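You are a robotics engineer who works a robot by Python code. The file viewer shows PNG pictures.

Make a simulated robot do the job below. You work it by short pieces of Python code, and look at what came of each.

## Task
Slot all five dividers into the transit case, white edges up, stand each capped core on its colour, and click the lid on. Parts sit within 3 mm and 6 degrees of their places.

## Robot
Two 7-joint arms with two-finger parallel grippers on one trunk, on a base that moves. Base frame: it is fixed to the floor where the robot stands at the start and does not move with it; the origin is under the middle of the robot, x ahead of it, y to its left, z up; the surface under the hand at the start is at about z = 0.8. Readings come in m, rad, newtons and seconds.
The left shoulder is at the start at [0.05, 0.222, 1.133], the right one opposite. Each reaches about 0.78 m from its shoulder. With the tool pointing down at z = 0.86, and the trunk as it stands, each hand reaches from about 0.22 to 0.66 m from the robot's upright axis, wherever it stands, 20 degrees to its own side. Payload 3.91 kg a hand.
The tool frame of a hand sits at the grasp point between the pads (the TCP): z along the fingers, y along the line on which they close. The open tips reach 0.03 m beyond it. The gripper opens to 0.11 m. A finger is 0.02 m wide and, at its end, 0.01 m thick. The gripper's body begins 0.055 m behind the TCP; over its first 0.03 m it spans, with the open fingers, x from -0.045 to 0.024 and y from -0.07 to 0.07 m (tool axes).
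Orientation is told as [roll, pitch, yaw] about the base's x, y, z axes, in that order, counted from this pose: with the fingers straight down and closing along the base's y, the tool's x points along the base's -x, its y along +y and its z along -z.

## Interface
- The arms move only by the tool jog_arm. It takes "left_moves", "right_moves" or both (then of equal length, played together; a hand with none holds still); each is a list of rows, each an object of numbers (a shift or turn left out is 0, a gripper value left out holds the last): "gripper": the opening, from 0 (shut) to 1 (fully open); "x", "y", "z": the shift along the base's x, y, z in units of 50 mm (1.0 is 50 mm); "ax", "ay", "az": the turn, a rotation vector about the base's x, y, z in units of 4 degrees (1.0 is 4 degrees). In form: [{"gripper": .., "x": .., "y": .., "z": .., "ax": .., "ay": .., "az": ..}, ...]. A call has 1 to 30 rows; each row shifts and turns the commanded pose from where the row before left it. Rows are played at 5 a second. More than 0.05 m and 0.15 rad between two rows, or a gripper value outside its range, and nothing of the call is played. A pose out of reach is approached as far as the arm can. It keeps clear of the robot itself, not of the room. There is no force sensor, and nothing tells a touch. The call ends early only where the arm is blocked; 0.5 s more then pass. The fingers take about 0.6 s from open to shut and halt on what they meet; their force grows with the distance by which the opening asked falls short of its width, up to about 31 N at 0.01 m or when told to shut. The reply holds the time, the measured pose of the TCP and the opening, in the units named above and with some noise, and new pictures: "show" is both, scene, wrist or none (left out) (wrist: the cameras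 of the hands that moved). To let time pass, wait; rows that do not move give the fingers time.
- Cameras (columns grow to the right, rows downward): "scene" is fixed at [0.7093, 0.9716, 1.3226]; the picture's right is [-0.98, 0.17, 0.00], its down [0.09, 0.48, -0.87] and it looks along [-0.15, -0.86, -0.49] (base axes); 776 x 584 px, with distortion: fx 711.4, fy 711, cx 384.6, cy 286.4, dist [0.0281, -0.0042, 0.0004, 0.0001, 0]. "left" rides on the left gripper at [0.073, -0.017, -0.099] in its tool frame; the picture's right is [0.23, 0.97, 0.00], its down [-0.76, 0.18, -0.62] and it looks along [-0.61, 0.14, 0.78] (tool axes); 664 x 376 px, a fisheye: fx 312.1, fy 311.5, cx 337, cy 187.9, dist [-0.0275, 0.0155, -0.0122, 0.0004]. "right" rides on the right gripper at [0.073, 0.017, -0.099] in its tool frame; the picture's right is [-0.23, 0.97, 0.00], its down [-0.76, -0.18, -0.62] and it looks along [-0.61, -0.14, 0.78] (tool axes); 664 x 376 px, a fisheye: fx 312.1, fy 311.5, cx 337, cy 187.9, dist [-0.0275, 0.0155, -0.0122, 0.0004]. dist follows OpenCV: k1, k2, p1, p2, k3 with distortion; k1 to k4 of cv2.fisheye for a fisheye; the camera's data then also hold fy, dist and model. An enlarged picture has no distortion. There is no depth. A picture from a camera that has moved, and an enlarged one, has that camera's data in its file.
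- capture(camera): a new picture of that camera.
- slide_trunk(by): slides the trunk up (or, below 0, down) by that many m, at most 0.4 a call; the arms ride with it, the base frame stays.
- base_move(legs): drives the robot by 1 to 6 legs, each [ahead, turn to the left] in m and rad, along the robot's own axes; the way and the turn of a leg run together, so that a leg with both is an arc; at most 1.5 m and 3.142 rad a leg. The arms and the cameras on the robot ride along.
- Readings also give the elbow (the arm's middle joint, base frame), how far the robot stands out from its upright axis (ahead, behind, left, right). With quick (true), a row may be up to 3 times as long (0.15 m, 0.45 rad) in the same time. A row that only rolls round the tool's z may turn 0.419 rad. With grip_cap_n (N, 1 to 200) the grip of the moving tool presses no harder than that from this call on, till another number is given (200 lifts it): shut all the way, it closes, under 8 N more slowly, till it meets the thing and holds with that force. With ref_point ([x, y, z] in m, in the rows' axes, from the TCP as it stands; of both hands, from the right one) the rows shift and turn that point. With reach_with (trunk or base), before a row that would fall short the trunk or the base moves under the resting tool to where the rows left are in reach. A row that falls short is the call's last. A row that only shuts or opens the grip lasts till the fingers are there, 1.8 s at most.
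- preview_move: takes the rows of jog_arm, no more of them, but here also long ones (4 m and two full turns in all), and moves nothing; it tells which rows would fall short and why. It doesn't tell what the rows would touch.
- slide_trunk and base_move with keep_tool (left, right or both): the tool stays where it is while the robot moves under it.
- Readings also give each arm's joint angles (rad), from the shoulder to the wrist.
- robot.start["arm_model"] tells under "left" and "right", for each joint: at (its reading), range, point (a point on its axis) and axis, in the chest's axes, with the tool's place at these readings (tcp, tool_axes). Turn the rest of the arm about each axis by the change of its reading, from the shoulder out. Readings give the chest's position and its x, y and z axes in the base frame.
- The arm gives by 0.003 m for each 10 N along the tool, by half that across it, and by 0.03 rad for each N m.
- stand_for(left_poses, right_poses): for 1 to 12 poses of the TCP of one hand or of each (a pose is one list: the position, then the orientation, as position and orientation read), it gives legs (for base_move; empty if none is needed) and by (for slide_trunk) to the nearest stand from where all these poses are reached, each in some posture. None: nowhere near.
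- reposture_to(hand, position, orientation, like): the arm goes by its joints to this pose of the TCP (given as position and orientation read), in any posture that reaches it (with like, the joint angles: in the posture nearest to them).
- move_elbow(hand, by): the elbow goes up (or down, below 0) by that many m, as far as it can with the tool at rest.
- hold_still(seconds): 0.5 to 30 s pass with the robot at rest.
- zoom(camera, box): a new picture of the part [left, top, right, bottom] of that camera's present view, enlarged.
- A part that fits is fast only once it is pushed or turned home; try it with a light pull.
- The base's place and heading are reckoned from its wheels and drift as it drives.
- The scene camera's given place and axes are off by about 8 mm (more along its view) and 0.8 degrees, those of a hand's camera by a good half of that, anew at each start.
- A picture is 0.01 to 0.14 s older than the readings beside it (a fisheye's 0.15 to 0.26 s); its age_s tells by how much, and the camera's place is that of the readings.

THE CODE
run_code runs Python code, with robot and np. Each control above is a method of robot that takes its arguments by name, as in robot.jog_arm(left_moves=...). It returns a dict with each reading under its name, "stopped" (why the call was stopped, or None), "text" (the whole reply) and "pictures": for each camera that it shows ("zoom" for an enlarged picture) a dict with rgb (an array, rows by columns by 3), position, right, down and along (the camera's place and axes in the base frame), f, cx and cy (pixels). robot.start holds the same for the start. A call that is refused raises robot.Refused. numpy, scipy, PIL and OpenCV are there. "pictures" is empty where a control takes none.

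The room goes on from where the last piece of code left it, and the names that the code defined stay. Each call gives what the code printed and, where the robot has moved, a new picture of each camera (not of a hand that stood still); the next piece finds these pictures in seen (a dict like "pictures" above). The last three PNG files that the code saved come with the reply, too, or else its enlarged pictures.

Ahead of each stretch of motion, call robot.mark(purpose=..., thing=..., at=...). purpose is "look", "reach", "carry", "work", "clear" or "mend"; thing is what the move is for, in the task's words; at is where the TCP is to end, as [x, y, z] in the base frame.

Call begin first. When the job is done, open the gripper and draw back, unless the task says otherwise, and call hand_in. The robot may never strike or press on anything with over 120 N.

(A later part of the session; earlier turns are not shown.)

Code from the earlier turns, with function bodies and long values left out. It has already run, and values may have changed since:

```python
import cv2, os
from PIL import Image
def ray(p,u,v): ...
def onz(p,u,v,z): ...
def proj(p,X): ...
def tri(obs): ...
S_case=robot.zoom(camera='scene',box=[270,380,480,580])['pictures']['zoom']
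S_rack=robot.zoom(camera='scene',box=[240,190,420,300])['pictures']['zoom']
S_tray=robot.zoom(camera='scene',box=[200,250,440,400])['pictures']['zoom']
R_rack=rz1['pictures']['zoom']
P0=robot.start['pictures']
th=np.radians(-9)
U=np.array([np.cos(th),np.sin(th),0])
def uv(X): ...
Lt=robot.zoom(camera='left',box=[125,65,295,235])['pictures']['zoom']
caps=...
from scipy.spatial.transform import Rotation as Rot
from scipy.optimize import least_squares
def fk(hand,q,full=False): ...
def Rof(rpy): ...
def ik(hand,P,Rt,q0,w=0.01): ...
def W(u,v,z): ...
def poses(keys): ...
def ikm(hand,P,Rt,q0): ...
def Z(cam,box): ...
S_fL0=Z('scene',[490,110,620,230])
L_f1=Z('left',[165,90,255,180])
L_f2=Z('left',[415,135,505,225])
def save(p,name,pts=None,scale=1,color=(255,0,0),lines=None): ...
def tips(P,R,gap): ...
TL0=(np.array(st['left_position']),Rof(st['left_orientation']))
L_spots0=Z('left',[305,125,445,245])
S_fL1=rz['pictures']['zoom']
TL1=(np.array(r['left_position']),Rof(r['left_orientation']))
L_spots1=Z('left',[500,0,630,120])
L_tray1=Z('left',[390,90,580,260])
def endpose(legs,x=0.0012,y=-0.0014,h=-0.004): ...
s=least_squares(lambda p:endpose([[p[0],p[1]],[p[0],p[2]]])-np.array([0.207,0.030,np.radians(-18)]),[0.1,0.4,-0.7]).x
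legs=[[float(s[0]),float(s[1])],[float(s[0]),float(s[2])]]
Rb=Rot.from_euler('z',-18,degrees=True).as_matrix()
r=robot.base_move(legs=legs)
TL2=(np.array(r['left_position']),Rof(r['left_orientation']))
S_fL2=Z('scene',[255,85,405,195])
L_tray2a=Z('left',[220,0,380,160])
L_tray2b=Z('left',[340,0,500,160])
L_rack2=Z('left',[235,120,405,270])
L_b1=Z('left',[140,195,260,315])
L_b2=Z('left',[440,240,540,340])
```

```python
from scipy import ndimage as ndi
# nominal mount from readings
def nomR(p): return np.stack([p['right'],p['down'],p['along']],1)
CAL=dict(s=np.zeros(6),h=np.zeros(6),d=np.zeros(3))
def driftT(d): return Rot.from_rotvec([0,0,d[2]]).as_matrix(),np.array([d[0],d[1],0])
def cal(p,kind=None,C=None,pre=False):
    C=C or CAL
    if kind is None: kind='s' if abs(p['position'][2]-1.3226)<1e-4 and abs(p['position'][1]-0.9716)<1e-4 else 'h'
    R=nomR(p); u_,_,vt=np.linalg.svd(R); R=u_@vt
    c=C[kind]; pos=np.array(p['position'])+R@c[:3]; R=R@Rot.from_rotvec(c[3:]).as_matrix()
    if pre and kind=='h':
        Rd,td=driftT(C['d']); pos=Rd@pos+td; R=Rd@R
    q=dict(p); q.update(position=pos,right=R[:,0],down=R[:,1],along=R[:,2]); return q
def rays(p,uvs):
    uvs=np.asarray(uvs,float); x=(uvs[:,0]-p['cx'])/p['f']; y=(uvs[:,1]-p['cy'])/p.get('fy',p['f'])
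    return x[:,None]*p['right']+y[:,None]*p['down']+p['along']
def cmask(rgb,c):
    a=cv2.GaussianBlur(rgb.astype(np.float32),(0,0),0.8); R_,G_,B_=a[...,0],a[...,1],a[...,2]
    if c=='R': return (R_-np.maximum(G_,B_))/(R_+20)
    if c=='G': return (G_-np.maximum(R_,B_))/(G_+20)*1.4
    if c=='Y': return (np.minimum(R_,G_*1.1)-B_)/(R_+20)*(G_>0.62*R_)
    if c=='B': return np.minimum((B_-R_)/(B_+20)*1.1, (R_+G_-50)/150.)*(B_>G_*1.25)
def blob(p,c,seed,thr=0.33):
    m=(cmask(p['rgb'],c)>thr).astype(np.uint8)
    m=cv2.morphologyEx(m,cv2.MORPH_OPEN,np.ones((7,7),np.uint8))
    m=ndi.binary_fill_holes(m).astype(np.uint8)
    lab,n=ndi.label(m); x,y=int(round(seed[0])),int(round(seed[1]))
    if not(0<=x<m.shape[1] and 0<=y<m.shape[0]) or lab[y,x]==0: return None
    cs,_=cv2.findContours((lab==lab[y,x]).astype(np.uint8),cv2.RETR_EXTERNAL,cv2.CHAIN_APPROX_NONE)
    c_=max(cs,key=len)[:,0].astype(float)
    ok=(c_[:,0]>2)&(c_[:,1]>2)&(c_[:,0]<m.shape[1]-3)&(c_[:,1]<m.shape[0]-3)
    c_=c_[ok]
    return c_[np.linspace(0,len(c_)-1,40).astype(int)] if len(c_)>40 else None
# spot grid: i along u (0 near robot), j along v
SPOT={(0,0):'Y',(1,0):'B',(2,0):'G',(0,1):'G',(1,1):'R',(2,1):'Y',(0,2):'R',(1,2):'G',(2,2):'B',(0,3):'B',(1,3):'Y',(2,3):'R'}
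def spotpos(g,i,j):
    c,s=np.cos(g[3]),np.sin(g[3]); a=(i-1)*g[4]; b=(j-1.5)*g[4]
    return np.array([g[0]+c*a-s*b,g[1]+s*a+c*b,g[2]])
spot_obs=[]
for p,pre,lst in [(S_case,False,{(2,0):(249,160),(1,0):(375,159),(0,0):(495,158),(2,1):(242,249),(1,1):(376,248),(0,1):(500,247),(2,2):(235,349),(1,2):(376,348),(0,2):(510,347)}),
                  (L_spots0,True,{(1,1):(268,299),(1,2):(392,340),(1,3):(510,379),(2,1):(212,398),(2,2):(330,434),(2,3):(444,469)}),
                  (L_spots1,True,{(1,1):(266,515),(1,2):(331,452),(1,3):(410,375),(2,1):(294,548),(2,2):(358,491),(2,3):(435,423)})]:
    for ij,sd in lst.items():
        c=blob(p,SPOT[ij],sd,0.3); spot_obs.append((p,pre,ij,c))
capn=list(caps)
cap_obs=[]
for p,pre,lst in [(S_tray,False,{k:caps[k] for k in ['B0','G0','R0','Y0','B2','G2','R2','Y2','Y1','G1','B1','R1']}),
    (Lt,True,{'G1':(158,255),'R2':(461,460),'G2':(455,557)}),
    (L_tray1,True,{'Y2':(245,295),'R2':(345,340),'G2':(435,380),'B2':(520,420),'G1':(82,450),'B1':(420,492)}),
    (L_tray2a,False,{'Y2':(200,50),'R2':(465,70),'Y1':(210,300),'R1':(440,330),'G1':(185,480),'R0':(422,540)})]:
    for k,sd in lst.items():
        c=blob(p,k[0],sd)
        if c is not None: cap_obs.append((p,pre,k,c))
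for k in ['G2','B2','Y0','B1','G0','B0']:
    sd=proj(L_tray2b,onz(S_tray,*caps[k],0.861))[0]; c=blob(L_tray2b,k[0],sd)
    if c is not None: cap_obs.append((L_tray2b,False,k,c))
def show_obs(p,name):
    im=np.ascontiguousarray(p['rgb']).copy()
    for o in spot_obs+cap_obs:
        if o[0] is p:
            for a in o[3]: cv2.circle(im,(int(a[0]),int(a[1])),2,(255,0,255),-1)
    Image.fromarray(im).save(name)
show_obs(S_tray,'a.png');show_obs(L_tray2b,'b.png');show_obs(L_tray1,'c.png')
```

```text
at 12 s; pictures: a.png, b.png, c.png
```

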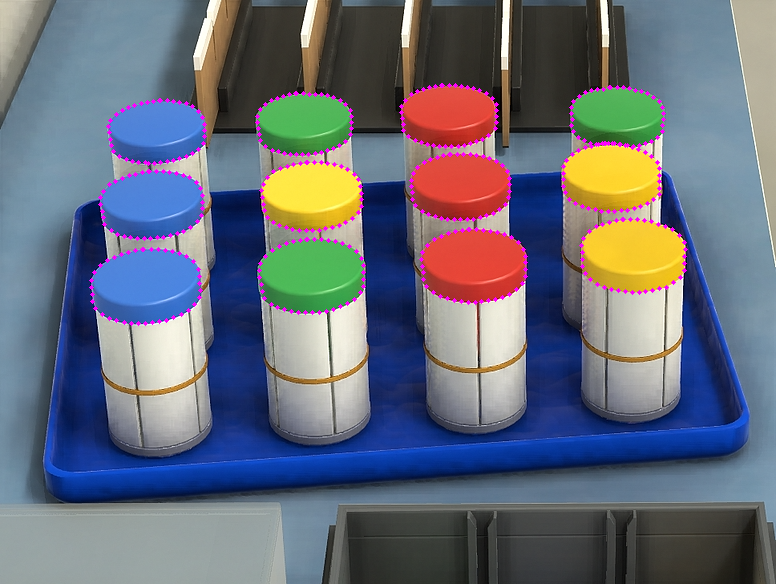

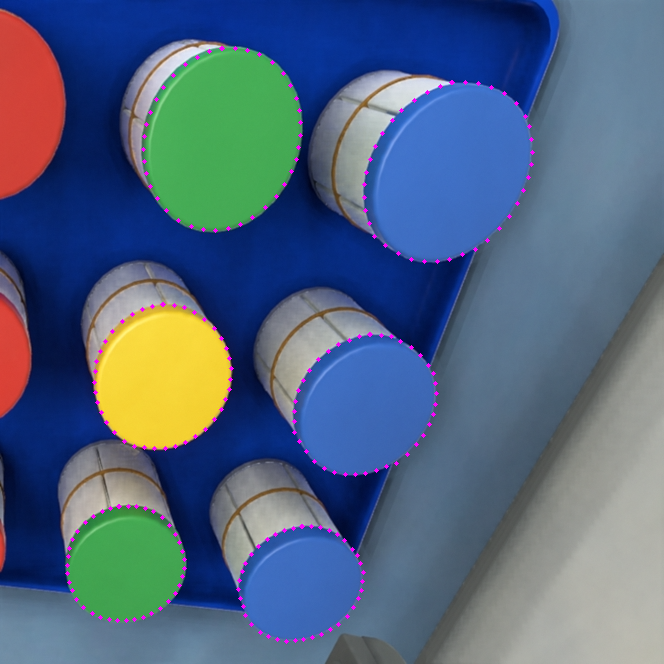

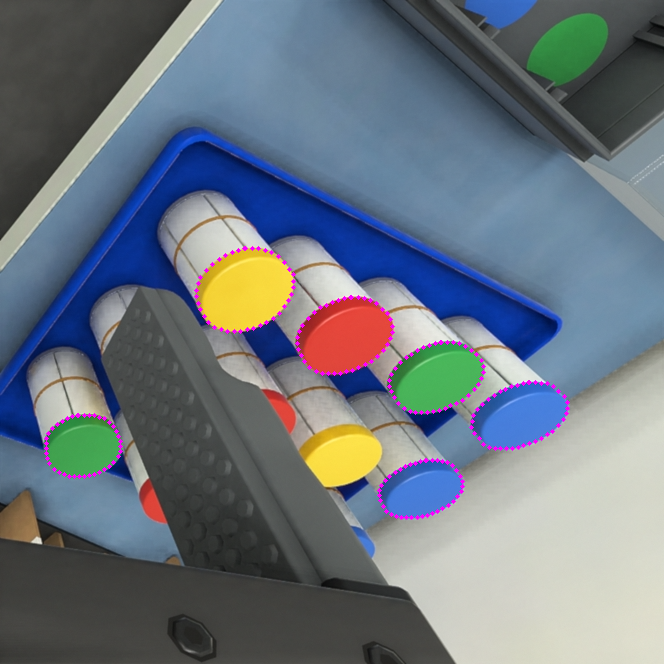

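```python
ms=[]
for (P,R),p in [(TL0,L_f1),(TL0,P0['left']),(TL0,L_spots0),(TL1,L_spots1),(TL1,L_tray1),(TL2,L_tray2a),(TL2,L_b1),(TL2,L_rack2)]:
    t=R.T@(p['position']-P); Rm=R.T@nomR(p); ms.append((t,Rm)); print(t,Rot.from_matrix(Rm).as_rotvec(),p['position'])
Mt=np.mean([m[0] for m in ms],0); MR=Rot.from_matrix([m[1] for m in ms]).mean().as_matrix()
print(Mt,MR)
def intool(p):
    q=dict(p); q.update(position=Mt,right=MR[:,0],down=MR[:,1],along=MR[:,2]); return q
def gp(name,G):
    bx,y1,y2,bz,pw,pg=G
    if name[0]=='b': return np.array([bx,{'b-2':-y2,'b-1':-y1,'b+1':y1,'b+2':y2}[name],bz])
    return np.array([pw*(1 if name[1]=='+' else -1),pg*(1 if name[2]=='+' else -1),0.03])
g_h=[(L_b1,'b-2',(141,243)),(L_b1,'b-1',(583,304)),(L_b2,'b+1',(105,251)),(L_b2,'b+2',(442,297)),
     (L_f1,'p+-',(465,185)),(L_f1,'p--',(465,398)),(L_f2,'p++',(196,156)),(L_f2,'p-+',(96,340))]
g_s=[(S_fL2,TL2,False,{'b+2':(166,117),'b+1':(263,117),'b-1':(499,117),'b-2':(595,117),'p++':(153,512),'p+-':(638,511)}),
     (S_fL1,TL1,True,{'b+2':(287,97),'b+1':(377,88),'b-1':(590,67),'b-2':(675,58),'p--':(549,426),'p+-':(598,457),'p++':(158,518)}),
     (S_fL0,TL0,True,{'p--':(201,333),'p+-':(282,329),'p-+':(387,530)})]
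def capres(p,c,xy,zt,r,h,rho=0.0015):
    d=rays(p,c); o=p['position']
    zs=zt-np.concatenate([rho*(1-np.sin(np.linspace(np.pi/2,0,6))),np.linspace(rho,h,8)[1:]])
    dz=zt-zs; rr=np.where(dz<rho,r-rho+np.sqrt(np.maximum(rho**2-(rho-dz)**2,0)),r)
    t=(zs[None,:]-o[2])/d[:,2:3]
    X=o[0]+t*d[:,0:1]-xy[0]; Y=o[1]+t*d[:,1:2]-xy[1]
    return (np.hypot(X,Y)-rr[None,:]).min(1)
def discres(p,c,X,r):
    d=rays(p,c); o=p['position']; t=(X[2]-o[2])/d[:,2]
    return np.hypot(o[0]+t*d[:,0]-X[0],o[1]+t*d[:,1]-X[1])-r
def ptres(p,X,px):
    d=rays(p,[px])[0]; d/=np.linalg.norm(d); e=X-p['position']; e=e-d*(e@d)
    return np.array([e@p['right'],e@p['down']])
def unpack(x):
    C=dict(s=x[0:6],h=x[6:12],d=x[12:15]); G=x[15:21]; g=x[21:26]; rs=x[26]; cp=x[27:30]; cx=x[30:54].reshape(12,2)
    return C,G,g,rs,cp,cx
def resid(x,detail=False):
    C,G,g,rs,cp,cx=unpack(x); out=[]; cache={}
    def cc(p,pre):
        if id(p) not in cache: cache[id(p)]=cal(p,C=C,pre=pre)
        return cache[id(p)]
    for p,pre,ij,c in spot_obs: out.append(discres(cc(p,pre),c,spotpos(g,*ij),rs)/0.001)
    for p,pre,k,c in cap_obs: out.append(capres(cc(p,pre),c,cx[capn.index(k)],*cp)/0.001)
    for p,n,px in g_h: out.append(ptres(cal(intool(p),'h',C),gp(n,G),px)/0.0002)
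    Rd,td=driftT(C['d'])
    for p,(P,R),pre,lst in g_s:
        for n,px in lst.items():
            X=P+R@gp(n,G)
            if pre: X=Rd@X+td
            out.append(ptres(cc(p,False),X,px)/0.0005)
    out.append(np.concatenate([C['s'][:3]/0.01,C['s'][3:]/0.014,C['h'][:3]/0.005,C['h'][3:]/0.008,C['d']/0.01,[(G[4]-0.01)/0.0005,(G[5]-0.0555)/0.0005]]))
    return out if detail else np.concatenate(out)
x0=np.concatenate([np.zeros(15),[0.024,0.028,0.05,-0.064,0.01,0.0555],[0.631,0.443,0.794,th,0.0477],[0.016],[0.861,0.02,0.008],np.array([onz(S_tray,*caps[k],0.861)[:2] for k in capn]).ravel()])
sol=least_squares(resid,x0,loss='soft_l1',x_scale=0.001); 
def report(sol):
    C,G,g,rs,cp,cx=unpack(sol.x)
    print(C,'\nG',G,'\ngrid',g,np.degrees(g[3]),uv(g[:3]),rs,'\ncap',cp)
    for k,a in zip(capn,cx): print(k,a,uv(np.r_[a,0])[:2],end='; ')
    print('\n',np.round([np.sqrt(np.mean(o**2)) for o in resid(sol.x,True)],2))
    J=sol.jac; print('sd',np.sqrt(np.diag(np.linalg.inv(J.T@J)))[:30]*1000)
report(sol)
```

```text
[ 0.0724 -0.0157 -0.0969] [-0.5676 -0.4488  1.2851] [0.3539 0.3114 1.1859]
[ 0.0724 -0.0157 -0.0969] [-0.5676 -0.4488  1.2851] [0.3539 0.3114 1.1859]
[ 0.0724 -0.0157 -0.0969] [-0.5676 -0.4488  1.2851] [0.3539 0.3114 1.1859]
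[ 0.0725 -0.016  -0.0986] [-0.5626 -0.4484  1.2877] [0.3333 0.3291 1.1584]
[ 0.0725 -0.016  -0.0986] [-0.5626 -0.4484  1.2877] [0.3333 0.3291 1.1584]
[ 0.0746 -0.0169 -0.0987] [-0.5675 -0.4491  1.2864] [0.6231 0.2468 1.1592]
[ 0.0746 -0.0169 -0.0987] [-0.5675 -0.4491  1.2864] [0.6231 0.2468 1.1592]
[ 0.0746 -0.0169 -0.0987] [-0.5675 -0.4491  1.2864] [0.6231 0.2468 1.1592]
[ 0.0732 -0.0162 -0.098 ] [[ 0.2287 -0.7622 -0.6056]
 [ 0.9735  0.1791  0.1422]
 [ 0.0001 -0.6221  0.783 ]]
{'s': array([ 0.002 , -0.0069, -0.0146,  0.0065,  0.0038, -0.0057]), 'h': array([-0.0005, -0.0006, -0.0068, -0.0079,  0.0041,  0.002 ]), 'd': array([-0.0019,  0.0001,  0.0024])} 
G [ 0.0246  0.0251  0.0458 -0.0652  0.0099  0.0561] 
grid [ 0.6247  0.4444  0.8046 -0.1547  0.0482] -8.863612500445328 [0.5475 0.5367 0.8046] 0.016306690848091058 
cap [0.8756 0.02   0.0091]
B0 [0.74   0.0966] [0.7158 0.2112]; G0 [0.6776 0.0995] [0.6537 0.2043]; R0 [0.6154 0.1022] [0.5918 0.1972]; G1 [0.5436 0.1153] [0.5188 0.199 ]; B1 [0.7426 0.1592] [0.7086 0.2734]; Y0 [0.6787 0.1626] [0.6449 0.2668]; R1 [0.6181 0.1646] [0.5847 0.2592]; Y1 [0.5558 0.1671] [0.5228 0.252 ]; B2 [0.7452 0.2213] [0.7014 0.3352]; G2 [0.6831 0.2241] [0.6396 0.3282]; R2 [0.6207 0.2267] [0.5776 0.321 ]; Y2 [0.5585 0.2293] [0.5157 0.3138]; 
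 [0.25 0.24 0.22 0.19 0.19 0.22 0.2  0.23 0.26 0.18 0.23 0.29 0.23 0.16 0.2  0.3  0.27 0.47 0.67 0.53 0.32 0.31 0.33 0.43 0.46 0.21 0.36 0.23 0.4  0.68 1.12
 0.28 0.27 0.37 0.25 0.48 0.3  0.32 0.4  0.39 0.66 0.43 0.14 0.12 0.28 0.19 0.29 0.17 0.21 0.4  0.21 0.46 0.21 0.55 0.67 0.57 0.47 0.48 1.11 1.01 1.09 0.9
 0.94 0.94 1.4  1.24 1.2  0.7  1.15 1.04 0.7  0.87 1.41 0.89 0.72 1.03 1.49 1.35 0.68]
sd [2.0473 0.9993 3.5048 0.9244 2.2621 1.1534 0.2301 0.1655 0.4594 0.5108 1.594  1.5703 1.2262 1.0775 1.1176 0.4408 0.2322 0.3605 0.4424 0.1475 0.254  0.5941
 0.8876 1.3107 2.5839 0.2187 0.0804 0.9533 0.0962 0.1128]
at 12 s; pictures: none, as the robot has not moved
```

```python
for i in range(4):
    rr=robot.hold_still(seconds=0.5); p=robot.capture(camera='left')['pictures']['left']
    P,R=np.array(rr['left_position']),Rof(rr['left_orientation'])
    Pf,Rf=fk('left',np.array(rr['left_joint angles'])); Rc=np.array(rr['chest axes']).T
    print(rr['time_s'],P,rr['left_orientation'],p['position'],R.T@(p['position']-P),Rot.from_matrix(R.T@nomR(p)).as_rotvec(),'fk',Rc@Pf+rr['chest position'],rr['chest position'],rr['robot x, y, heading'])
print(open('now.json').read()[:1500])
```

```text
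12.0 [0.6285 0.1707 1.0606] [-0.001, 0.0, -1.723] [0.6232 0.2469 1.1592] [ 0.0745 -0.0169 -0.0986] [-0.5676 -0.4493  1.2867] fk [0.6289 0.1709 1.0606] [0.2066, 0.0328, 1.1332] [0.2072, 0.0275, -0.308]
12.5 [0.6285 0.1706 1.0605] [-0.001, 0.0, -1.723] [0.6233 0.2469 1.1592] [ 0.0746 -0.0168 -0.0987] [-0.5675 -0.4493  1.2865] fk [0.6289 0.1708 1.0606] [0.2066, 0.0328, 1.1332] [0.2072, 0.0275, -0.308]
13.1 [0.6285 0.1706 1.0605] [-0.001, 0.0, -1.723] [0.6233 0.2468 1.1591] [ 0.0745 -0.0168 -0.0986] [-0.5675 -0.4494  1.2866] fk [0.6288 0.1703 1.0606] [0.2066, 0.0328, 1.1332] [0.2072, 0.0275, -0.308]
13.6 [0.6285 0.1706 1.0605] [-0.001, 0.0, -1.723] [0.6233 0.2468 1.1592] [ 0.0745 -0.0168 -0.0987] [-0.5675 -0.4494  1.2867] fk [0.6288 0.1703 1.0606] [0.2066, 0.0328, 1.1332] [0.2072, 0.0275, -0.308]
{"scene": "pics/039_scene", "right": "pics/039_right", "left": "pics/039_left"}
at 14 s; pictures: scene
```

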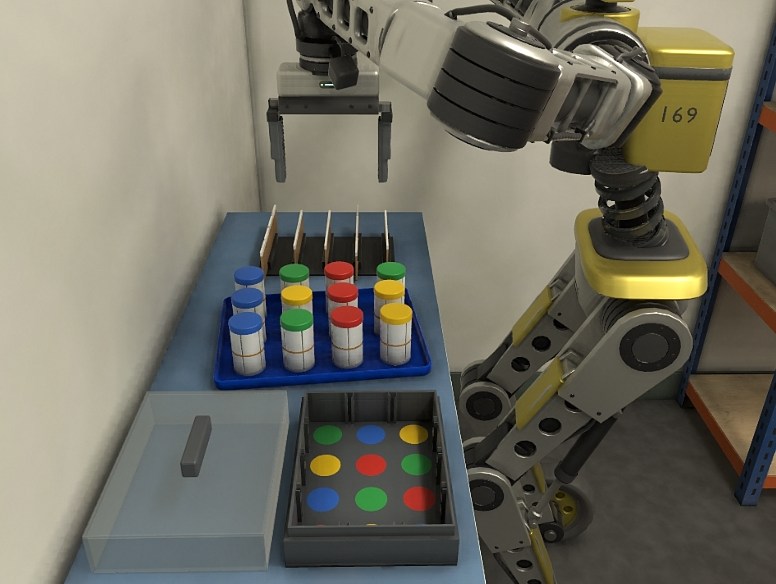

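```python
C,G,g,rs,cp,cx=unpack(sol.x); CAL.update({k:v.copy() for k,v in C.items()})
cS=cal(S_rack); cL=cal(L_rack2)
for a,b in [((634,293),(66,280)),((502,322),(215,250)),((368,293),(341,328)),((234,293),(470,352)),((91,323),(619,325))]:
    X,e=tri([(cS,*a),(cL,*b)]); print(uv(X),e[0])
for a in [(627,141),(507,118),(386,141),(265,141),(151,118)]:
    print('far end',uv(onz(cS,*a,0.856)))
X,e=tri([(cS,502,443),(cL,229,184)]);print('bottom',uv(X),e[0])
X,e=tri([(cS,105,443),(cL,601,257)]);print('bottom',uv(X),e[0])
S_c1=Z('scene',[320,385,420,460]); S_c2=Z('scene',[280,470,380,570]);S_r1=Z('scene',[325,195,405,285])
```

```text
[0.5219 0.0876 0.8567] 8.532836831948808e-06
[0.569  0.1123 0.8574] 0.0001796852303678099
[0.6168 0.0888 0.8575] 0.00031603244194434174
[0.6642 0.0878 0.8568] 0.0007827776997383078
[0.7119 0.1114 0.8564] 0.0009968945235653667
far end [ 0.5218 -0.0531  0.856 ]
far end [ 0.57   -0.0769  0.856 ]
far end [ 0.6177 -0.0532  0.856 ]
far end [ 0.6658 -0.0533  0.856 ]
far end [ 0.7138 -0.0771  0.856 ]
bottom [0.5693 0.1032 0.8042] 0.0002748143896459088
bottom [0.7135 0.1044 0.8056] 0.0008484652361328014
at 14 s; pictures: 055_zoom.png, 056_zoom.png, 057_zoom.png
```

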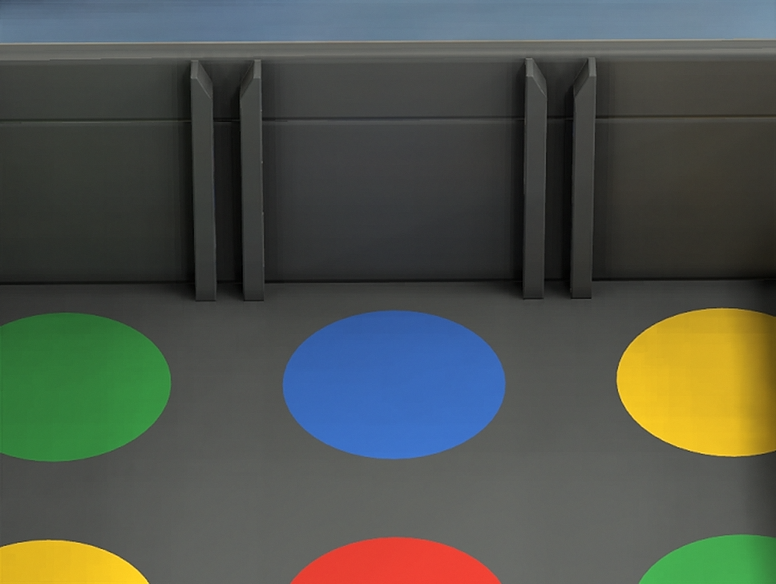

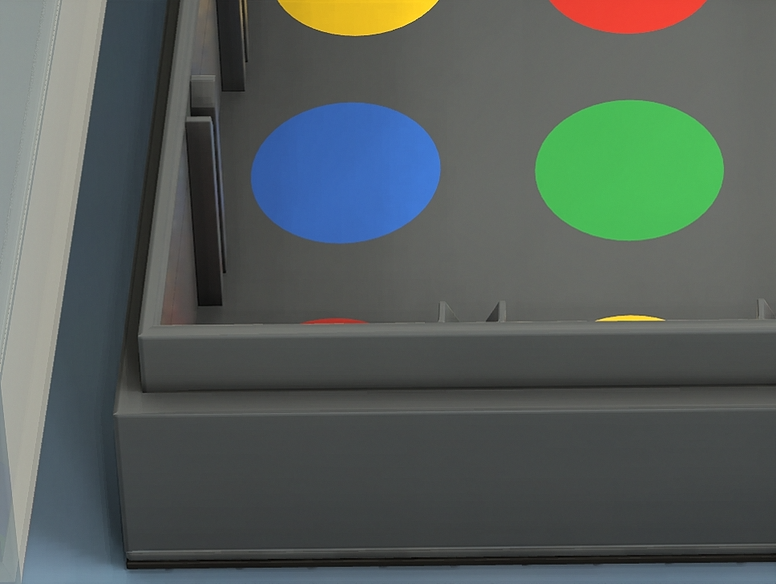

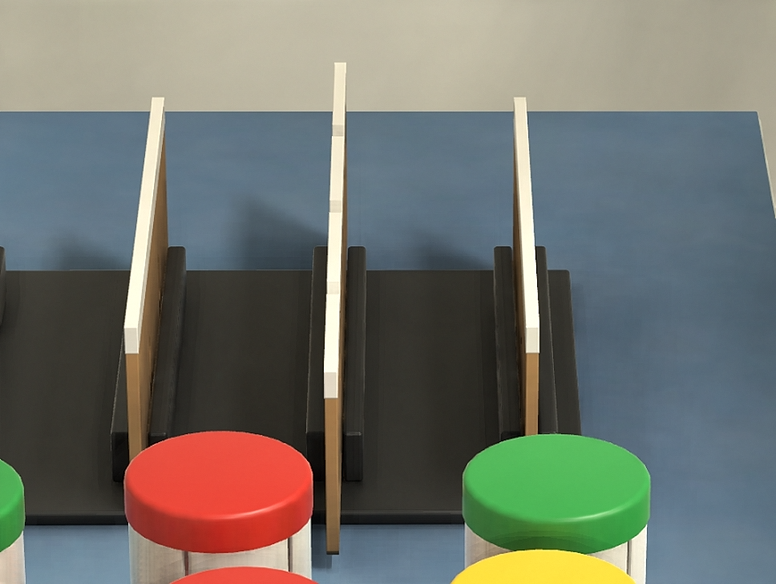

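```python
def tocase(X,g=None):
    g=GRID if g is None else g
    c,s=np.cos(g[3]),np.sin(g[3]); d=X-np.array([g[0],g[1],0]); return np.array([c*d[0]+s*d[1],-s*d[0]+c*d[1],d[2]])
def fromcase(a,b,z,g=None):
    g=GRID if g is None else g
    c,s=np.cos(g[3]),np.sin(g[3]); return np.array([g[0]+c*a-s*b,g[1]+s*a+c*b,z])
GRID=g.copy()
c1=cal(S_c1);c2=cal(S_c2);cC=cal(S_case);l0=cal(L_spots0,pre=True);l1=cal(L_spots1,pre=True)
zf=g[2]
print('rib feet',[tocase(onz(c1,*a,zf)) for a in [(196,301),(216,301),(244,301),(264,301),(523,299),(543,299),(571,299),(591,299),(400,282)]])
print('side rib feet',[tocase(onz(c2,*a,zf)) for a in [(198,306),(222,306),(226,273),(222,92),(245,92)]])
print('rim outer corners')
for o in [[(cC,181,31),(l1,257,648)],[(cC,568,29),(l0,152,96)],[(c2,138,334),(l0,487,611),(l1,576,400)],[(cC,622,427),(l1,506,189)]]:
    X,e=tri(o);print(tocase(X),e)
print('inner corners')
for o in [[(c2,160,324),(l0,484,605),(l1,566,401)],[(cC,613,421),(l1,497,208)],[(cC,563,35),(l0,158,125)]]:
    X,e=tri(o);print(tocase(X),e)
print('shoulder',[ (tocase(tri(o)[0]),tri(o)[1]) for o in [[(cC,634,465),(l1,485,186)],[(cC,577,48),(l0,145,78)]]])
print('foot',[tocase(onz(cC,*a,0.8)) for a in [(126,546),(629,541)]])
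```

```text
rib feet [array([ 0.0289, -0.0905,  0.8046]), array([ 0.0259, -0.0905,  0.8046]), array([ 0.0218, -0.0904,  0.8046]), array([ 0.0189, -0.0904,  0.8046]), array([-0.0192, -0.0904,  0.8046]), array([-0.0221, -0.0903,  0.8046]), array([-0.0262, -0.0903,  0.8046]), array([-0.0291, -0.0902,  0.8046]), array([-0.0011, -0.0944,  0.8046])]
side rib feet [array([0.0705, 0.0533, 0.8046]), array([0.0666, 0.0533, 0.8046]), array([0.0665, 0.0463, 0.8046]), array([0.0705, 0.0053, 0.8046]), array([0.0665, 0.0054, 0.8046])]
rim outer corners
[ 0.0735 -0.0985  0.8451] [np.float64(0.0006832201670532752), np.float64(0.0006832201670533548)]
[-0.0758 -0.1001  0.8431] [np.float64(0.001687962913406139), np.float64(0.0016879629134061163)]
[0.0733 0.0974 0.8466] [np.float64(9.540339149849627e-05), np.float64(0.0005611788524619933), np.float64(0.000496238930536195)]
[-0.0738  0.0979  0.8462] [np.float64(1.3735228540229325e-05), np.float64(1.373522854025591e-05)]
inner corners
[0.0704 0.0948 0.8459] [np.float64(4.6051689743452115e-05), np.float64(0.00037942781449420016), np.float64(0.00041689437200610887)]
[-0.0706  0.0944  0.8457] [np.float64(0.0009970225686065156), np.float64(0.00099702256860643)]
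[-0.0715 -0.095   0.8456] [np.float64(0.0004597786710240478), np.float64(0.00045977867102388087)]
shoulder [(array([-0.0774,  0.1018,  0.8345]), [np.float64(0.00030341276405013677), np.float64(0.00030341276404996775)]), (array([-0.078 , -0.1016,  0.8342]), [np.float64(0.00040570560323606274), np.float64(0.00040570560323604745)])]
foot [array([0.0775, 0.1008, 0.8   ]), array([-0.0782,  0.1012,  0.8   ])]
at 14 s; pictures: none, as the robot has not moved
```

```python
def onplane(p,u,v,n,d0):
    o,d=ray(p,u,v); return o+d*(d0-o@n)/(d@n)
print([uv(onplane(R_rack,*a,U,0.573)) for a in [(65,310),(83,240),(566,281),(541,212)]])
print([uv(onplane(cL,*a,U,0.7115)) for a in [(614,326),(596,258),(601,256),(566,330)]])
La=Z('left',[350,165,410,225])
Ra=Z('right',[545,25,655,115])
Sa=Z('scene',[245,200,305,285])
```

```text
[array([ 0.573 , -0.077 ,  0.8484]), array([ 0.573 , -0.0772,  0.7989]), array([0.573 , 0.1153, 0.8485]), array([0.573, 0.115, 0.799])]
[array([0.7115, 0.1071, 0.8514]), array([0.7115, 0.1053, 0.8086]), array([0.7115, 0.1093, 0.8126]), array([0.7115, 0.0688, 0.8097])]
at 14 s; pictures: 058_zoom.png, 059_zoom.png, 060_zoom.png
```

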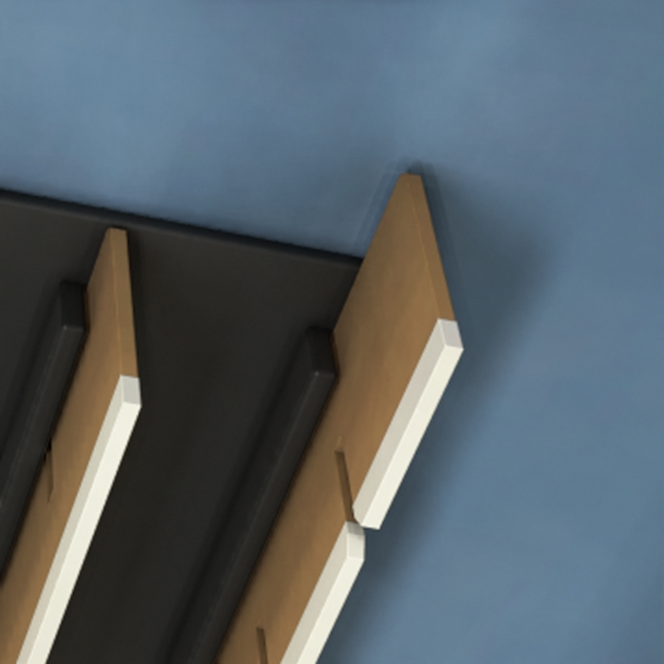

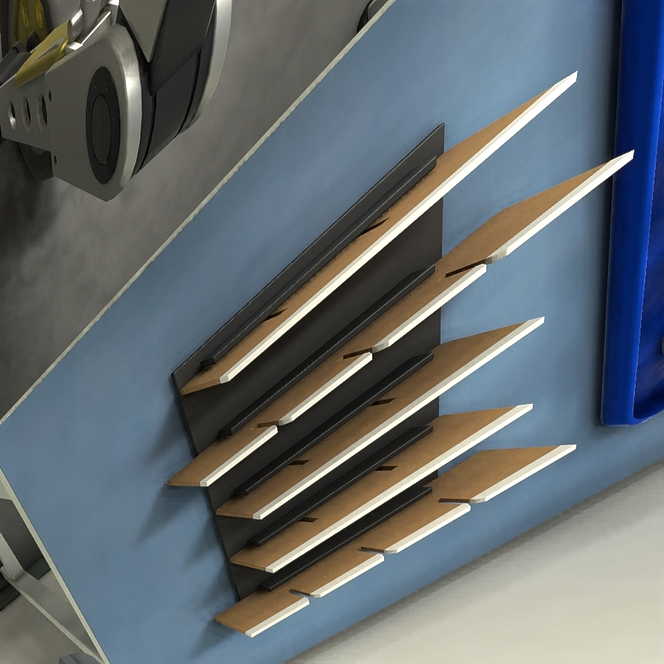

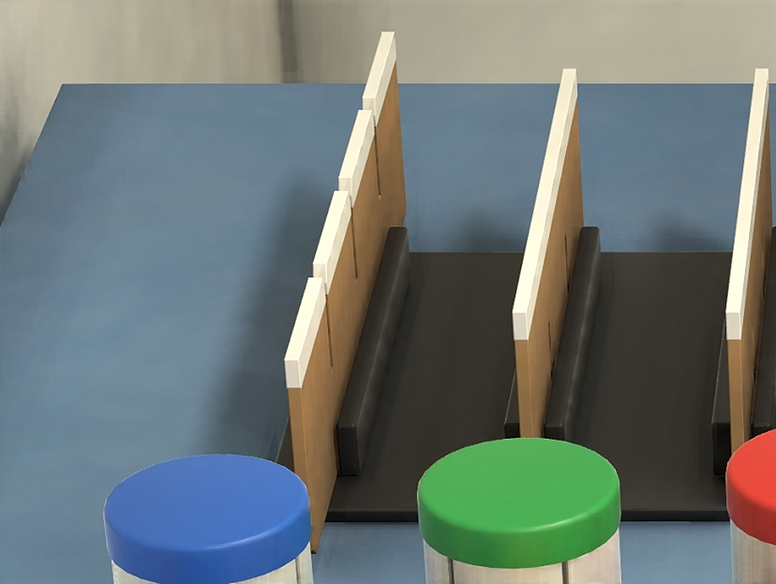

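```python
cLa=cal(La);cSa=cal(Sa);cr1=cal(S_r1)
for a,b in [((292,360),(453.5,348)),((294,388),(447.5,320)),((520,313),(131,405)),((521,340),(128,377)),((314,551),(411,174))]:
    X,e=tri([(cSa,*a),(cLa,*b)]); print(uv(X),e[0])
for zt in [0.853]:
    for p,a,b in [(cr1,(532,328),(520,97)),(cr1,(330,372),(340,63)),(cr1,(131,328),(158,97)),(cSa,(520,313),(570,69)),(cSa,(292,360),(388,32))]:
        A=uv(onz(p,*a,zt));B=uv(onz(p,*b,zt));print(A,B,(A+B)/2,np.linalg.norm(A-B),np.degrees(np.arctan2(-(A-B)[0],(A-B)[1])))
```

```text
[0.7146 0.1041 0.8531] 0.0003767587616543736
[0.7146 0.1043 0.8463] 0.0003141119675832205
[0.6664 0.0787 0.8522] 0.0002595157884632835
[0.6663 0.079  0.8455] 6.585019731936258e-05
[0.7137 0.1042 0.8051] 0.000793615782406707
[0.5215 0.0809 0.853 ] [ 0.5218 -0.0607  0.853 ] [0.5217 0.0101 0.853 ] 0.14156254378801159 0.09136610579231069
[0.5696 0.1045 0.853 ] [ 0.5702 -0.0843  0.853 ] [0.5699 0.0101 0.853 ] 0.18878423143258444 0.16345474167032867
[0.6178 0.0805 0.853 ] [ 0.6183 -0.0608  0.853 ] [0.618  0.0099 0.853 ] 0.14137032693680202 0.22855450630007135
[0.6659 0.0804 0.853 ] [ 0.6665 -0.0604  0.853 ] [0.6662 0.01   0.853 ] 0.14088441026601348 0.2141395100573079
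[0.7142 0.1042 0.853 ] [ 0.7149 -0.0846  0.853 ] [0.7146 0.0098 0.853 ] 0.1888606431151215 0.21905263380979836
at 14 s; pictures: none, as the robot has not moved
```

```python
STATE={'r':rr}
def cur():
    r=STATE['r']; return np.r_[r['left_position'],r['left_orientation']]
def plan(wps,start=None,acc=0.45):
    """wps: dicts p(3), yaw|rpy, v (m/s), rad (corner blend), g (gap m)"""
    k=0.30; s0=cur() if start is None else start
    pts=[np.r_[s0[:3],s0[3:]*k]]; 
    for w in wps:
        rpy=np.array(w['rpy'],float) if 'rpy' in w else (np.array([0,0,w['yaw']]) if 'yaw' in w else pts[-1][3:]/k)
        pts.append(np.r_[w['p'],rpy*k])
    def ln(d): return max(np.linalg.norm(d[:3]),np.linalg.norm(d[3:]))
    D=[];Vm=[];Sg=[]
    a=pts[0]
    for i,w in enumerate(wps):
        b=pts[i+1]; L=ln(b-pts[i])
        if i<len(wps)-1 and w.get('rad',0)>0:
            c=pts[i+2]; L2=ln(c-b); r1=min(w['rad'],ln(b-a)*0.98); r2=min(w['rad'],L2*(0.5 if i<len(wps)-2 else 0.9))
            b0=b+(pts[i]-b)*r1/L; b1=b+(c-b)*r2/L2
        else: b0=b1=b
        n=max(2,int(ln(b0-a)/0.001)+1)
        for t in np.linspace(0,1,n,endpoint=False): D.append(a+(b0-a)*t);Vm.append(w.get('v',0.22));Sg.append(i)
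        if b1 is not b:
            for t in np.linspace(0,1,60,endpoint=False):
                D.append((1-t)**2*b0+2*t*(1-t)*b+t*t*b1);Vm.append(max(w.get('v',0.22),wps[i+1].get('v',0.22))*0.9);Sg.append(i+(t>0.5))
        a=b1
    D.append(pts[-1]);Vm.append(0);Sg.append(len(wps)-1)
    D=np.array(D);Vm=np.array(Vm,float);ds=np.array([max(ln(d),1e-7) for d in np.diff(D,axis=0)])
    Vm[0]=min(Vm[0],0.03);Vm[-1]=min(0.02,Vm[-2])
    for i in range(1,len(Vm)): Vm[i]=min(Vm[i],np.sqrt(Vm[i-1]**2+2*acc*ds[i-1]))
    for i in range(len(Vm)-2,-1,-1): Vm[i]=min(Vm[i],np.sqrt(Vm[i+1]**2+2*acc*ds[i]))
    T=np.r_[0,np.cumsum(ds/((Vm[1:]+Vm[:-1])/2))]
    n=max(1,int(np.ceil(T[-1]/0.2))); ts=np.linspace(0,T[-1],n+1)
    Q=np.stack([np.interp(ts,T,D[:,j]) for j in range(6)],1); Q[:,3:]/=k
    seg=[Sg[min(np.searchsorted(T,t),len(Sg)-1)] for t in ts]
    rows=[]
    for i in range(1,n+1):
        d=(Q[i,:3]-Q[i-1,:3])/0.05; rv=np.degrees(Rot.from_matrix(Rof(Q[i,3:])@Rof(Q[i-1,3:]).T).as_rotvec())/4
        row=dict(zip(['x','y','z','ax','ay','az'],[float(round(a,5)) for a in np.r_[d,rv]]))
        if 'g' in wps[seg[i]]: row['gripper']=float(wps[seg[i]]['g']/0.11)
        rows.append(row)
    return rows,Q
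def play(rows,**kw):
    for i in range(0,len(rows),30):
        r=robot.jog_arm(left_moves=rows[i:i+30],**kw); STATE['r']=r
        if r['stopped']: print('STOPPED',r['stopped']); print(r['text']); break
    c=cur(); print('t',r['time_s'],'uv',uv(c[:3]),'rpy deg',np.degrees(c[3:]),'gap',r['left_finger_gap'],'q',r['left_joint angles'],'chest z',r['chest position'][2],'rows',len(rows))
    return r
def go(wps,purpose,thing,check=True,**kw):
    rows,Q=plan(wps)
    if check:
        t=robot.preview_move(left_moves=rows[:30])['text']
        if 'every row is in reach' not in t: print('PREVIEW',t); return None
    robot.mark(purpose=purpose,thing=thing,at=[float(a) for a in wps[-1]['p']])
    return play(rows,**kw)
YL=np.radians(-98.8)
r=go([dict(p=W(0.5699,0.03,0.95),yaw=YL,g=0.028,rad=0.04),dict(p=W(0.5699,0.010,0.905),yaw=YL,v=0.12)],'reach','first long divider')
```

```text
t 16.0 uv [0.5684 0.0092 0.9041] rpy deg [  0.       0.0573 -98.606 ] gap 0.0281 q [1.712, 0.255, -1.845, 1.801, 1.655, -1.311, 0.106] chest z 1.1309 rows 10
at 16 s; pictures: scene, left
```

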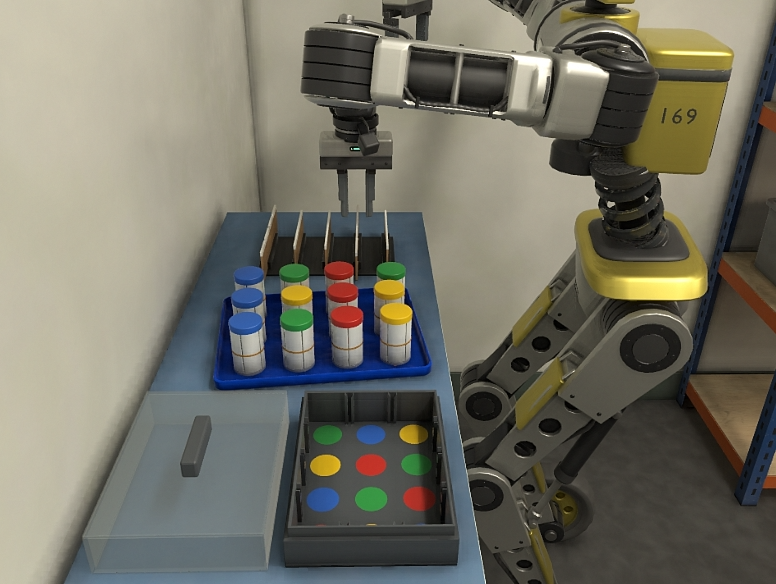

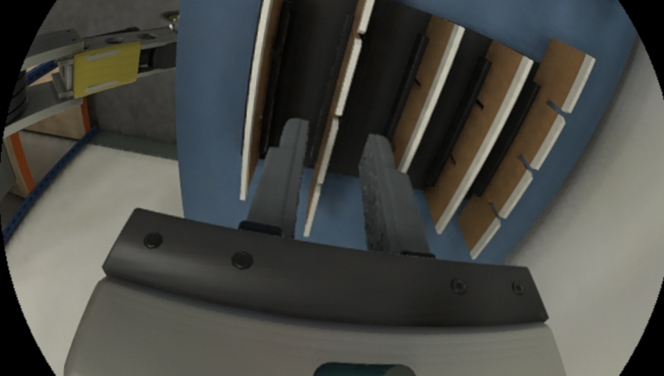

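```python
def toolpose(r=None):
    r=r or STATE['r']; return np.array(r['left_position']),Rof(r['left_orientation'])
def camfromtool(p,T=None):
    P,R=T or toolpose(); q=cal(intool(p),'h')
    q.update(position=P+R@q['position'],right=R@q['right'],down=R@q['down'],along=R@q['along']); return q
TL3=toolpose()
L3=Z('left',[250,10,450,250]); L3b=Z('left',[430,10,610,270]); S3=Z('scene',[310,140,400,230])
print(TL3[1].T@(L3['position']-TL3[0]),Rot.from_matrix(TL3[1].T@nomR(L3)).as_rotvec(),L3['age_s'])
Ut=np.array([np.cos(np.radians(-8.8)),np.sin(np.radians(-8.8)),0]);Vt=np.array([-Ut[1],Ut[0],0])
def divlines(c,L,zt=0.8525,Ud=Ut,Vd=Vt,H=0.048):
    c=np.array([c[0],c[1],zt]); ls=[]
    for s in (-1,1):
        ls.append((c+s*0.0015*Ud-Vd*L/2,c+s*0.0015*Ud+Vd*L/2))
        ls.append((c-0.0015*Ud+s*Vd*L/2,c+0.0015*Ud+s*Vd*L/2))
    return ls
DU=[0.5217,0.5699,0.618,0.6662,0.7145];DL=[0.14,0.188,0.14,0.14,0.188]
ls=sum([divlines(W(u,0.010,0),L) for u,L in zip(DU,DL)],[])
def tips(P,R,gap): return [P+R@np.array([sx*0.01,sy*(gap/2+0.001),0.03]) for sy in (-1,1) for sx in (-1,1)]
save(camfromtool(L3),'a.png',tips(*TL3,0.028),lines=ls,scale=1.5)
save(camfromtool(L3b),'b.png',lines=ls,scale=1.5)
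save(cal(S3),'c.png',tips(*TL3,0.028)+[TL3[0]+TL3[1]@gp(n,G) for n in ['b-2','b-1','b+1','b+2']],lines=ls)
```

```text
[ 0.0733 -0.0145 -0.0978] [-0.5662 -0.4536  1.2868] 0.23
at 16 s; pictures: a.png, b.png, c.png
```

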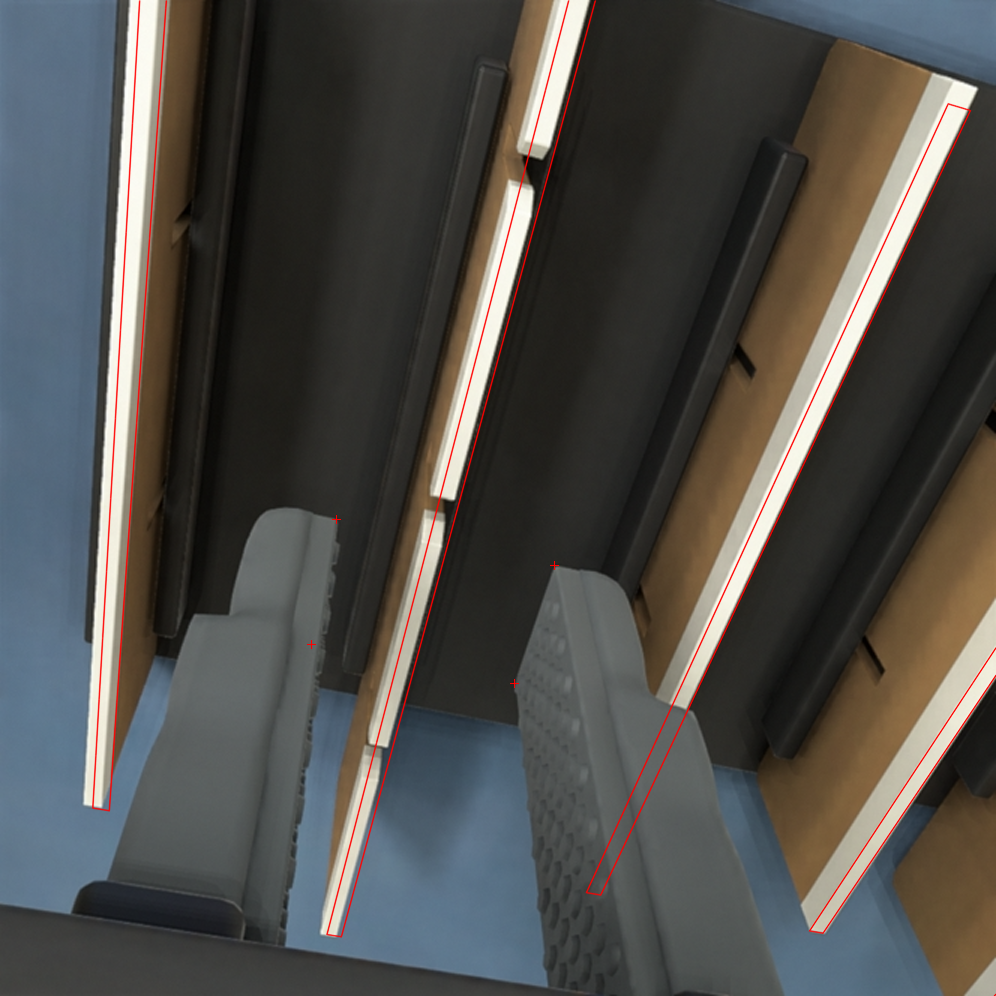

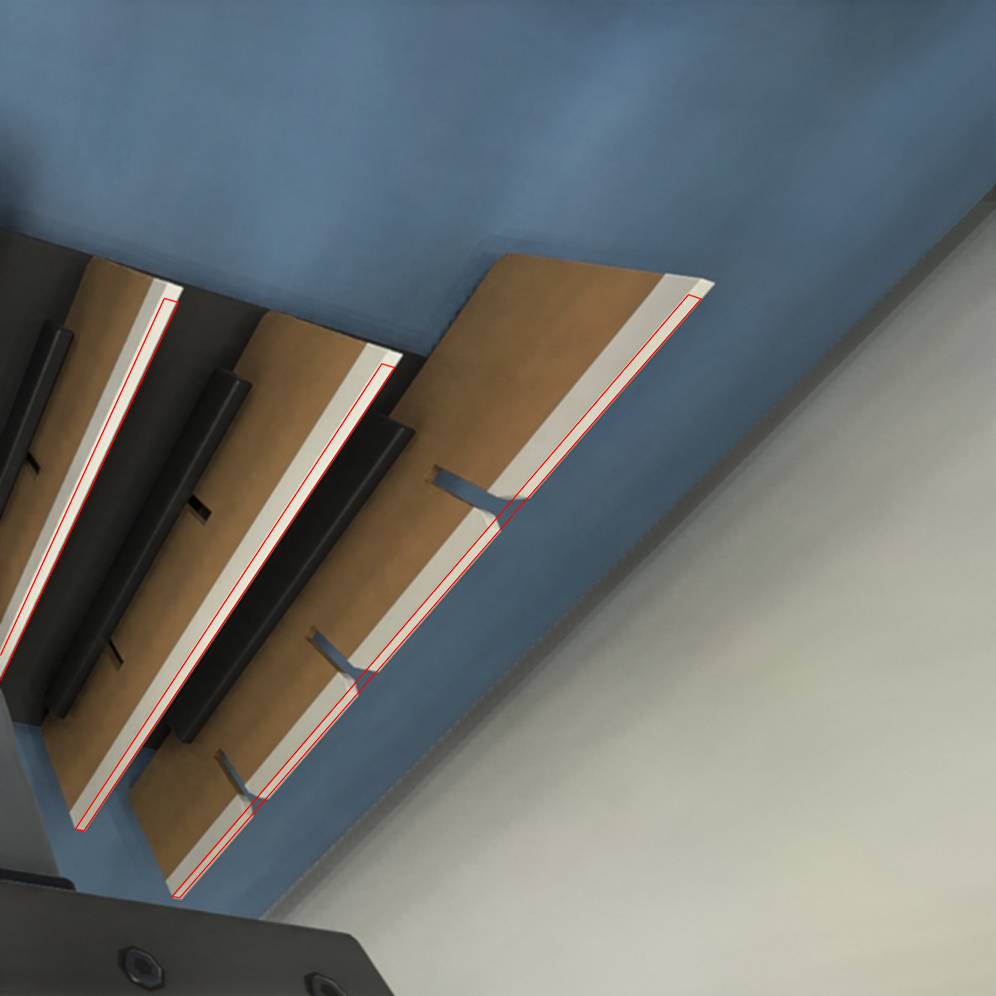

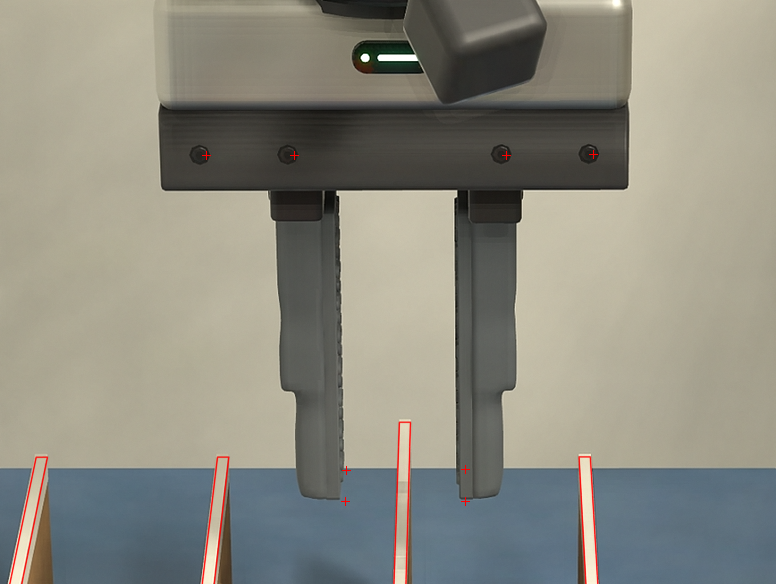

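```python
Mt=np.array([0.073,-0.017,-0.099])
def orth(R):
    u_,_,vt=np.linalg.svd(R); return u_@vt
def toolfromcam(p):
    R=orth(nomR(p))@MR.T; return p['position']-R@Mt,R
def sc(a,s=1.5): return ((a[0]+0.5)/s-0.5,(a[1]+0.5)/s-0.5)
ST=[dict(T=TL0,c=toolfromcam(L_f1),pre=True),dict(T=TL1,c=toolfromcam(L_spots1),pre=True),dict(T=TL2,c=toolfromcam(L_tray2a),pre=False),dict(T=TL3,c=toolfromcam(L3),pre=False)]
for p,i in [(L_spots0,0),(Lt,0),(L_spots1,1),(L_tray1,1),(L_tray2a,2),(L_tray2b,2),(La,2),(L_rack2,2),(L3,3),(L3b,3)]: p['st']=i
g_s2=[(S_fL2,2,g_s[0][3]),(S_fL1,1,g_s[1][3]),(S_fL0,0,g_s[2][3]),(S3,3,{'b+2':(200,155),'b+1':(287,154),'b-1':(501,154),'b-2':(589,154),'p++':(339,499),'p+-':(460,498)})]
div_obs=[(S_r1,0,1,(532,328)),(S_r1,0,-1,(520,97)),(S_r1,1,1,(330,372)),(S_r1,1,-1,(340,63)),(S_r1,2,1,(131,328)),(S_r1,2,-1,(158,97)),(Sa,3,1,(520,313)),(Sa,3,-1,(570,69)),(Sa,4,1,(292,360)),(Sa,4,-1,(388,32)),
 (La,4,1,(453.5,348)),(La,3,1,(131,405)),(L3,0,-1,sc((93,806))),(L3,1,-1,sc((330,935))),(L3,2,1,sc((964,86))),(L3,3,-1,sc((818,933))),
 (L3b,2,1,sc((174,287))),(L3b,3,1,sc((393,352))),(L3b,4,1,sc((706,281))),(L3b,3,-1,sc((80,829))),(L3b,4,-1,sc((177,898)))]
def divpt(k,i,e):
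    c,s=np.cos(k[3]),np.sin(k[3]); a=(i-2)*k[4]; b=e*(k[5]+(0.048 if i in(1,4) else 0))/2
    return np.array([k[0]+c*a-s*b,k[1]+s*a+c*b,k[2]])
def stpose(s,alpha,C,dl):
    P=s['T'][0]+alpha*(s['c'][0]-s['T'][0])+dl[:3]
    R=Rot.from_rotvec(dl[3:]).as_matrix()@Rot.from_rotvec(alpha*Rot.from_matrix(s['c'][1]@s['T'][1].T).as_rotvec()).as_matrix()@s['T'][1]
    if s['pre']:
        Rd,td=driftT(C['d']); P=Rd@P+td; R=Rd@R
    return P,R
def resid2(x,alpha,detail=False,sp=0.0003):
    C,G,g,rs,cp,cx=unpack(x); k=x[54:60]; dl=x[60:].reshape(-1,6); out=[]; cache={}
    TT=[stpose(s,alpha,C,d) for s,d in zip(ST,dl)]
    hc=cal(intool(L3),'h',C)
    def cc(p):
        if id(p) not in cache:
            if 'st' in p:
                P,R=TT[p['st']]; q=dict(p); q.update(position=P+R@hc['position'],right=R@hc['right'],down=R@hc['down'],along=R@hc['along'])
            else: q=cal(p,'s',C)
            cache[id(p)]=q
        return cache[id(p)]
    for p,pre,ij,c in spot_obs: out.append(discres(cc(p),c,spotpos(g,*ij),rs)/0.001)
    for p,pre,kk,c in cap_obs: out.append(capres(cc(p),c,cx[capn.index(kk)],*cp)/0.001)
    for p,n,px in g_h:
        q=dict(p); q.update({a:hc[a] for a in ['position','right','down','along']}); out.append(ptres(q,gp(n,G),px)/0.0002)
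    for p,i,lst in g_s2:
        for n,px in lst.items(): out.append(ptres(cc(p),TT[i][0]+TT[i][1]@gp(n,G),px)/0.0004)
    for p,i,e,px in div_obs: out.append(ptres(cc(p),divpt(k,i,e),px)/0.0004)
    out.append(np.concatenate([C['s'][:3]/0.01,C['s'][3:]/0.014,C['h'][:3]/0.005,C['h'][3:]/0.008,C['d']/0.01,[(G[4]-0.01)/0.0005,(G[5]-0.0555)/0.0005,(g[4]-0.048)/0.0001,(k[4]-0.048)/0.0001]]))
    out.append((dl/np.array([sp]*3+[sp*3]*3)).ravel())
    return out if detail else np.concatenate(out)
x1=np.concatenate([sol.x,W(0.618,0.01,0.8525),[np.radians(-8.8),0.048,0.141],np.zeros(6*len(ST))])
sols={}
for al in [0,0.5,1]:
    s_=least_squares(resid2,x1,args=(al,),loss='soft_l1',x_scale=0.001,max_nfev=15); sols[al]=s_
    print(al,s_.cost,'\n',s_.x[:15],'\n grid',s_.x[21:30],'\n rack',s_.x[54:60],'\n',s_.x[60:].reshape(-1,6)*1000)
```

```text
0 331.91437468004017 
 [-0.0007 -0.0084 -0.0083  0.0053  0.0066 -0.0056  0.0004 -0.0007 -0.0043 -0.0036  0.0023  0.0026 -0.0005  0.0015 -0.0006] 
 grid [ 0.6248  0.4418  0.8052 -0.1573  0.0478  0.0162  0.8757  0.0199  0.009 ] 
 rack [ 0.6111 -0.0854  0.8531 -0.1564  0.0479  0.1396] 
 [[ 0.1367  0.1834 -0.3655  1.5132  0.0694  0.2809]
 [-0.1373 -0.1812  0.5225 -3.2011  1.8473 -0.3133]
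 [-0.3809  0.0801 -0.0043  0.4772 -0.4517 -0.1944]
 [ 0.3788 -0.0838 -0.032   0.1197  0.2281 -0.3897]]
0.5 327.78675397971506 
 [ 0.0005 -0.0074 -0.0089  0.0057  0.0049 -0.0063  0.0003 -0.0008 -0.0045 -0.0042  0.0033  0.0015 -0.0007  0.0011 -0.0001] 
 grid [ 0.6249  0.4424  0.8046 -0.1555  0.0479  0.0162  0.8753  0.0199  0.009 ] 
 rack [ 0.612  -0.0856  0.8525 -0.1549  0.048   0.14  ] 
 [[ 0.1086 -0.0743 -0.0183  0.7199  0.1549 -0.215 ]
 [-0.1093  0.0754  0.3078 -3.6616  0.7214  0.3294]
 [-0.177   0.0239 -0.2048  0.3592 -0.2971 -0.1419]
 [ 0.178  -0.0276 -0.0353  0.2125  0.0374 -0.2176]]
1 331.6878666923367 
 [ 0.0019 -0.0065 -0.009   0.006   0.0031 -0.0071  0.0001 -0.0009 -0.0046 -0.0049  0.0046  0.0005 -0.0007  0.0004  0.0005] 
 grid [ 0.6248  0.443   0.8042 -0.1534  0.0479  0.0162  0.8748  0.0199  0.009 ] 
 rack [ 0.6129 -0.0859  0.8518 -0.1531  0.048   0.1403] 
 [[ 0.0453 -0.4762  0.2586  0.2015  0.3048 -0.5068]
 [-0.046   0.4788  0.1251 -4.2037  0.0158  0.8561]
 [-0.0267 -0.0494 -0.4846  0.2649 -0.0642 -0.0215]
 [ 0.0285  0.0457 -0.0649  0.3158 -0.1062 -0.0301]]
at 16 s; pictures: none, as the robot has not moved
```

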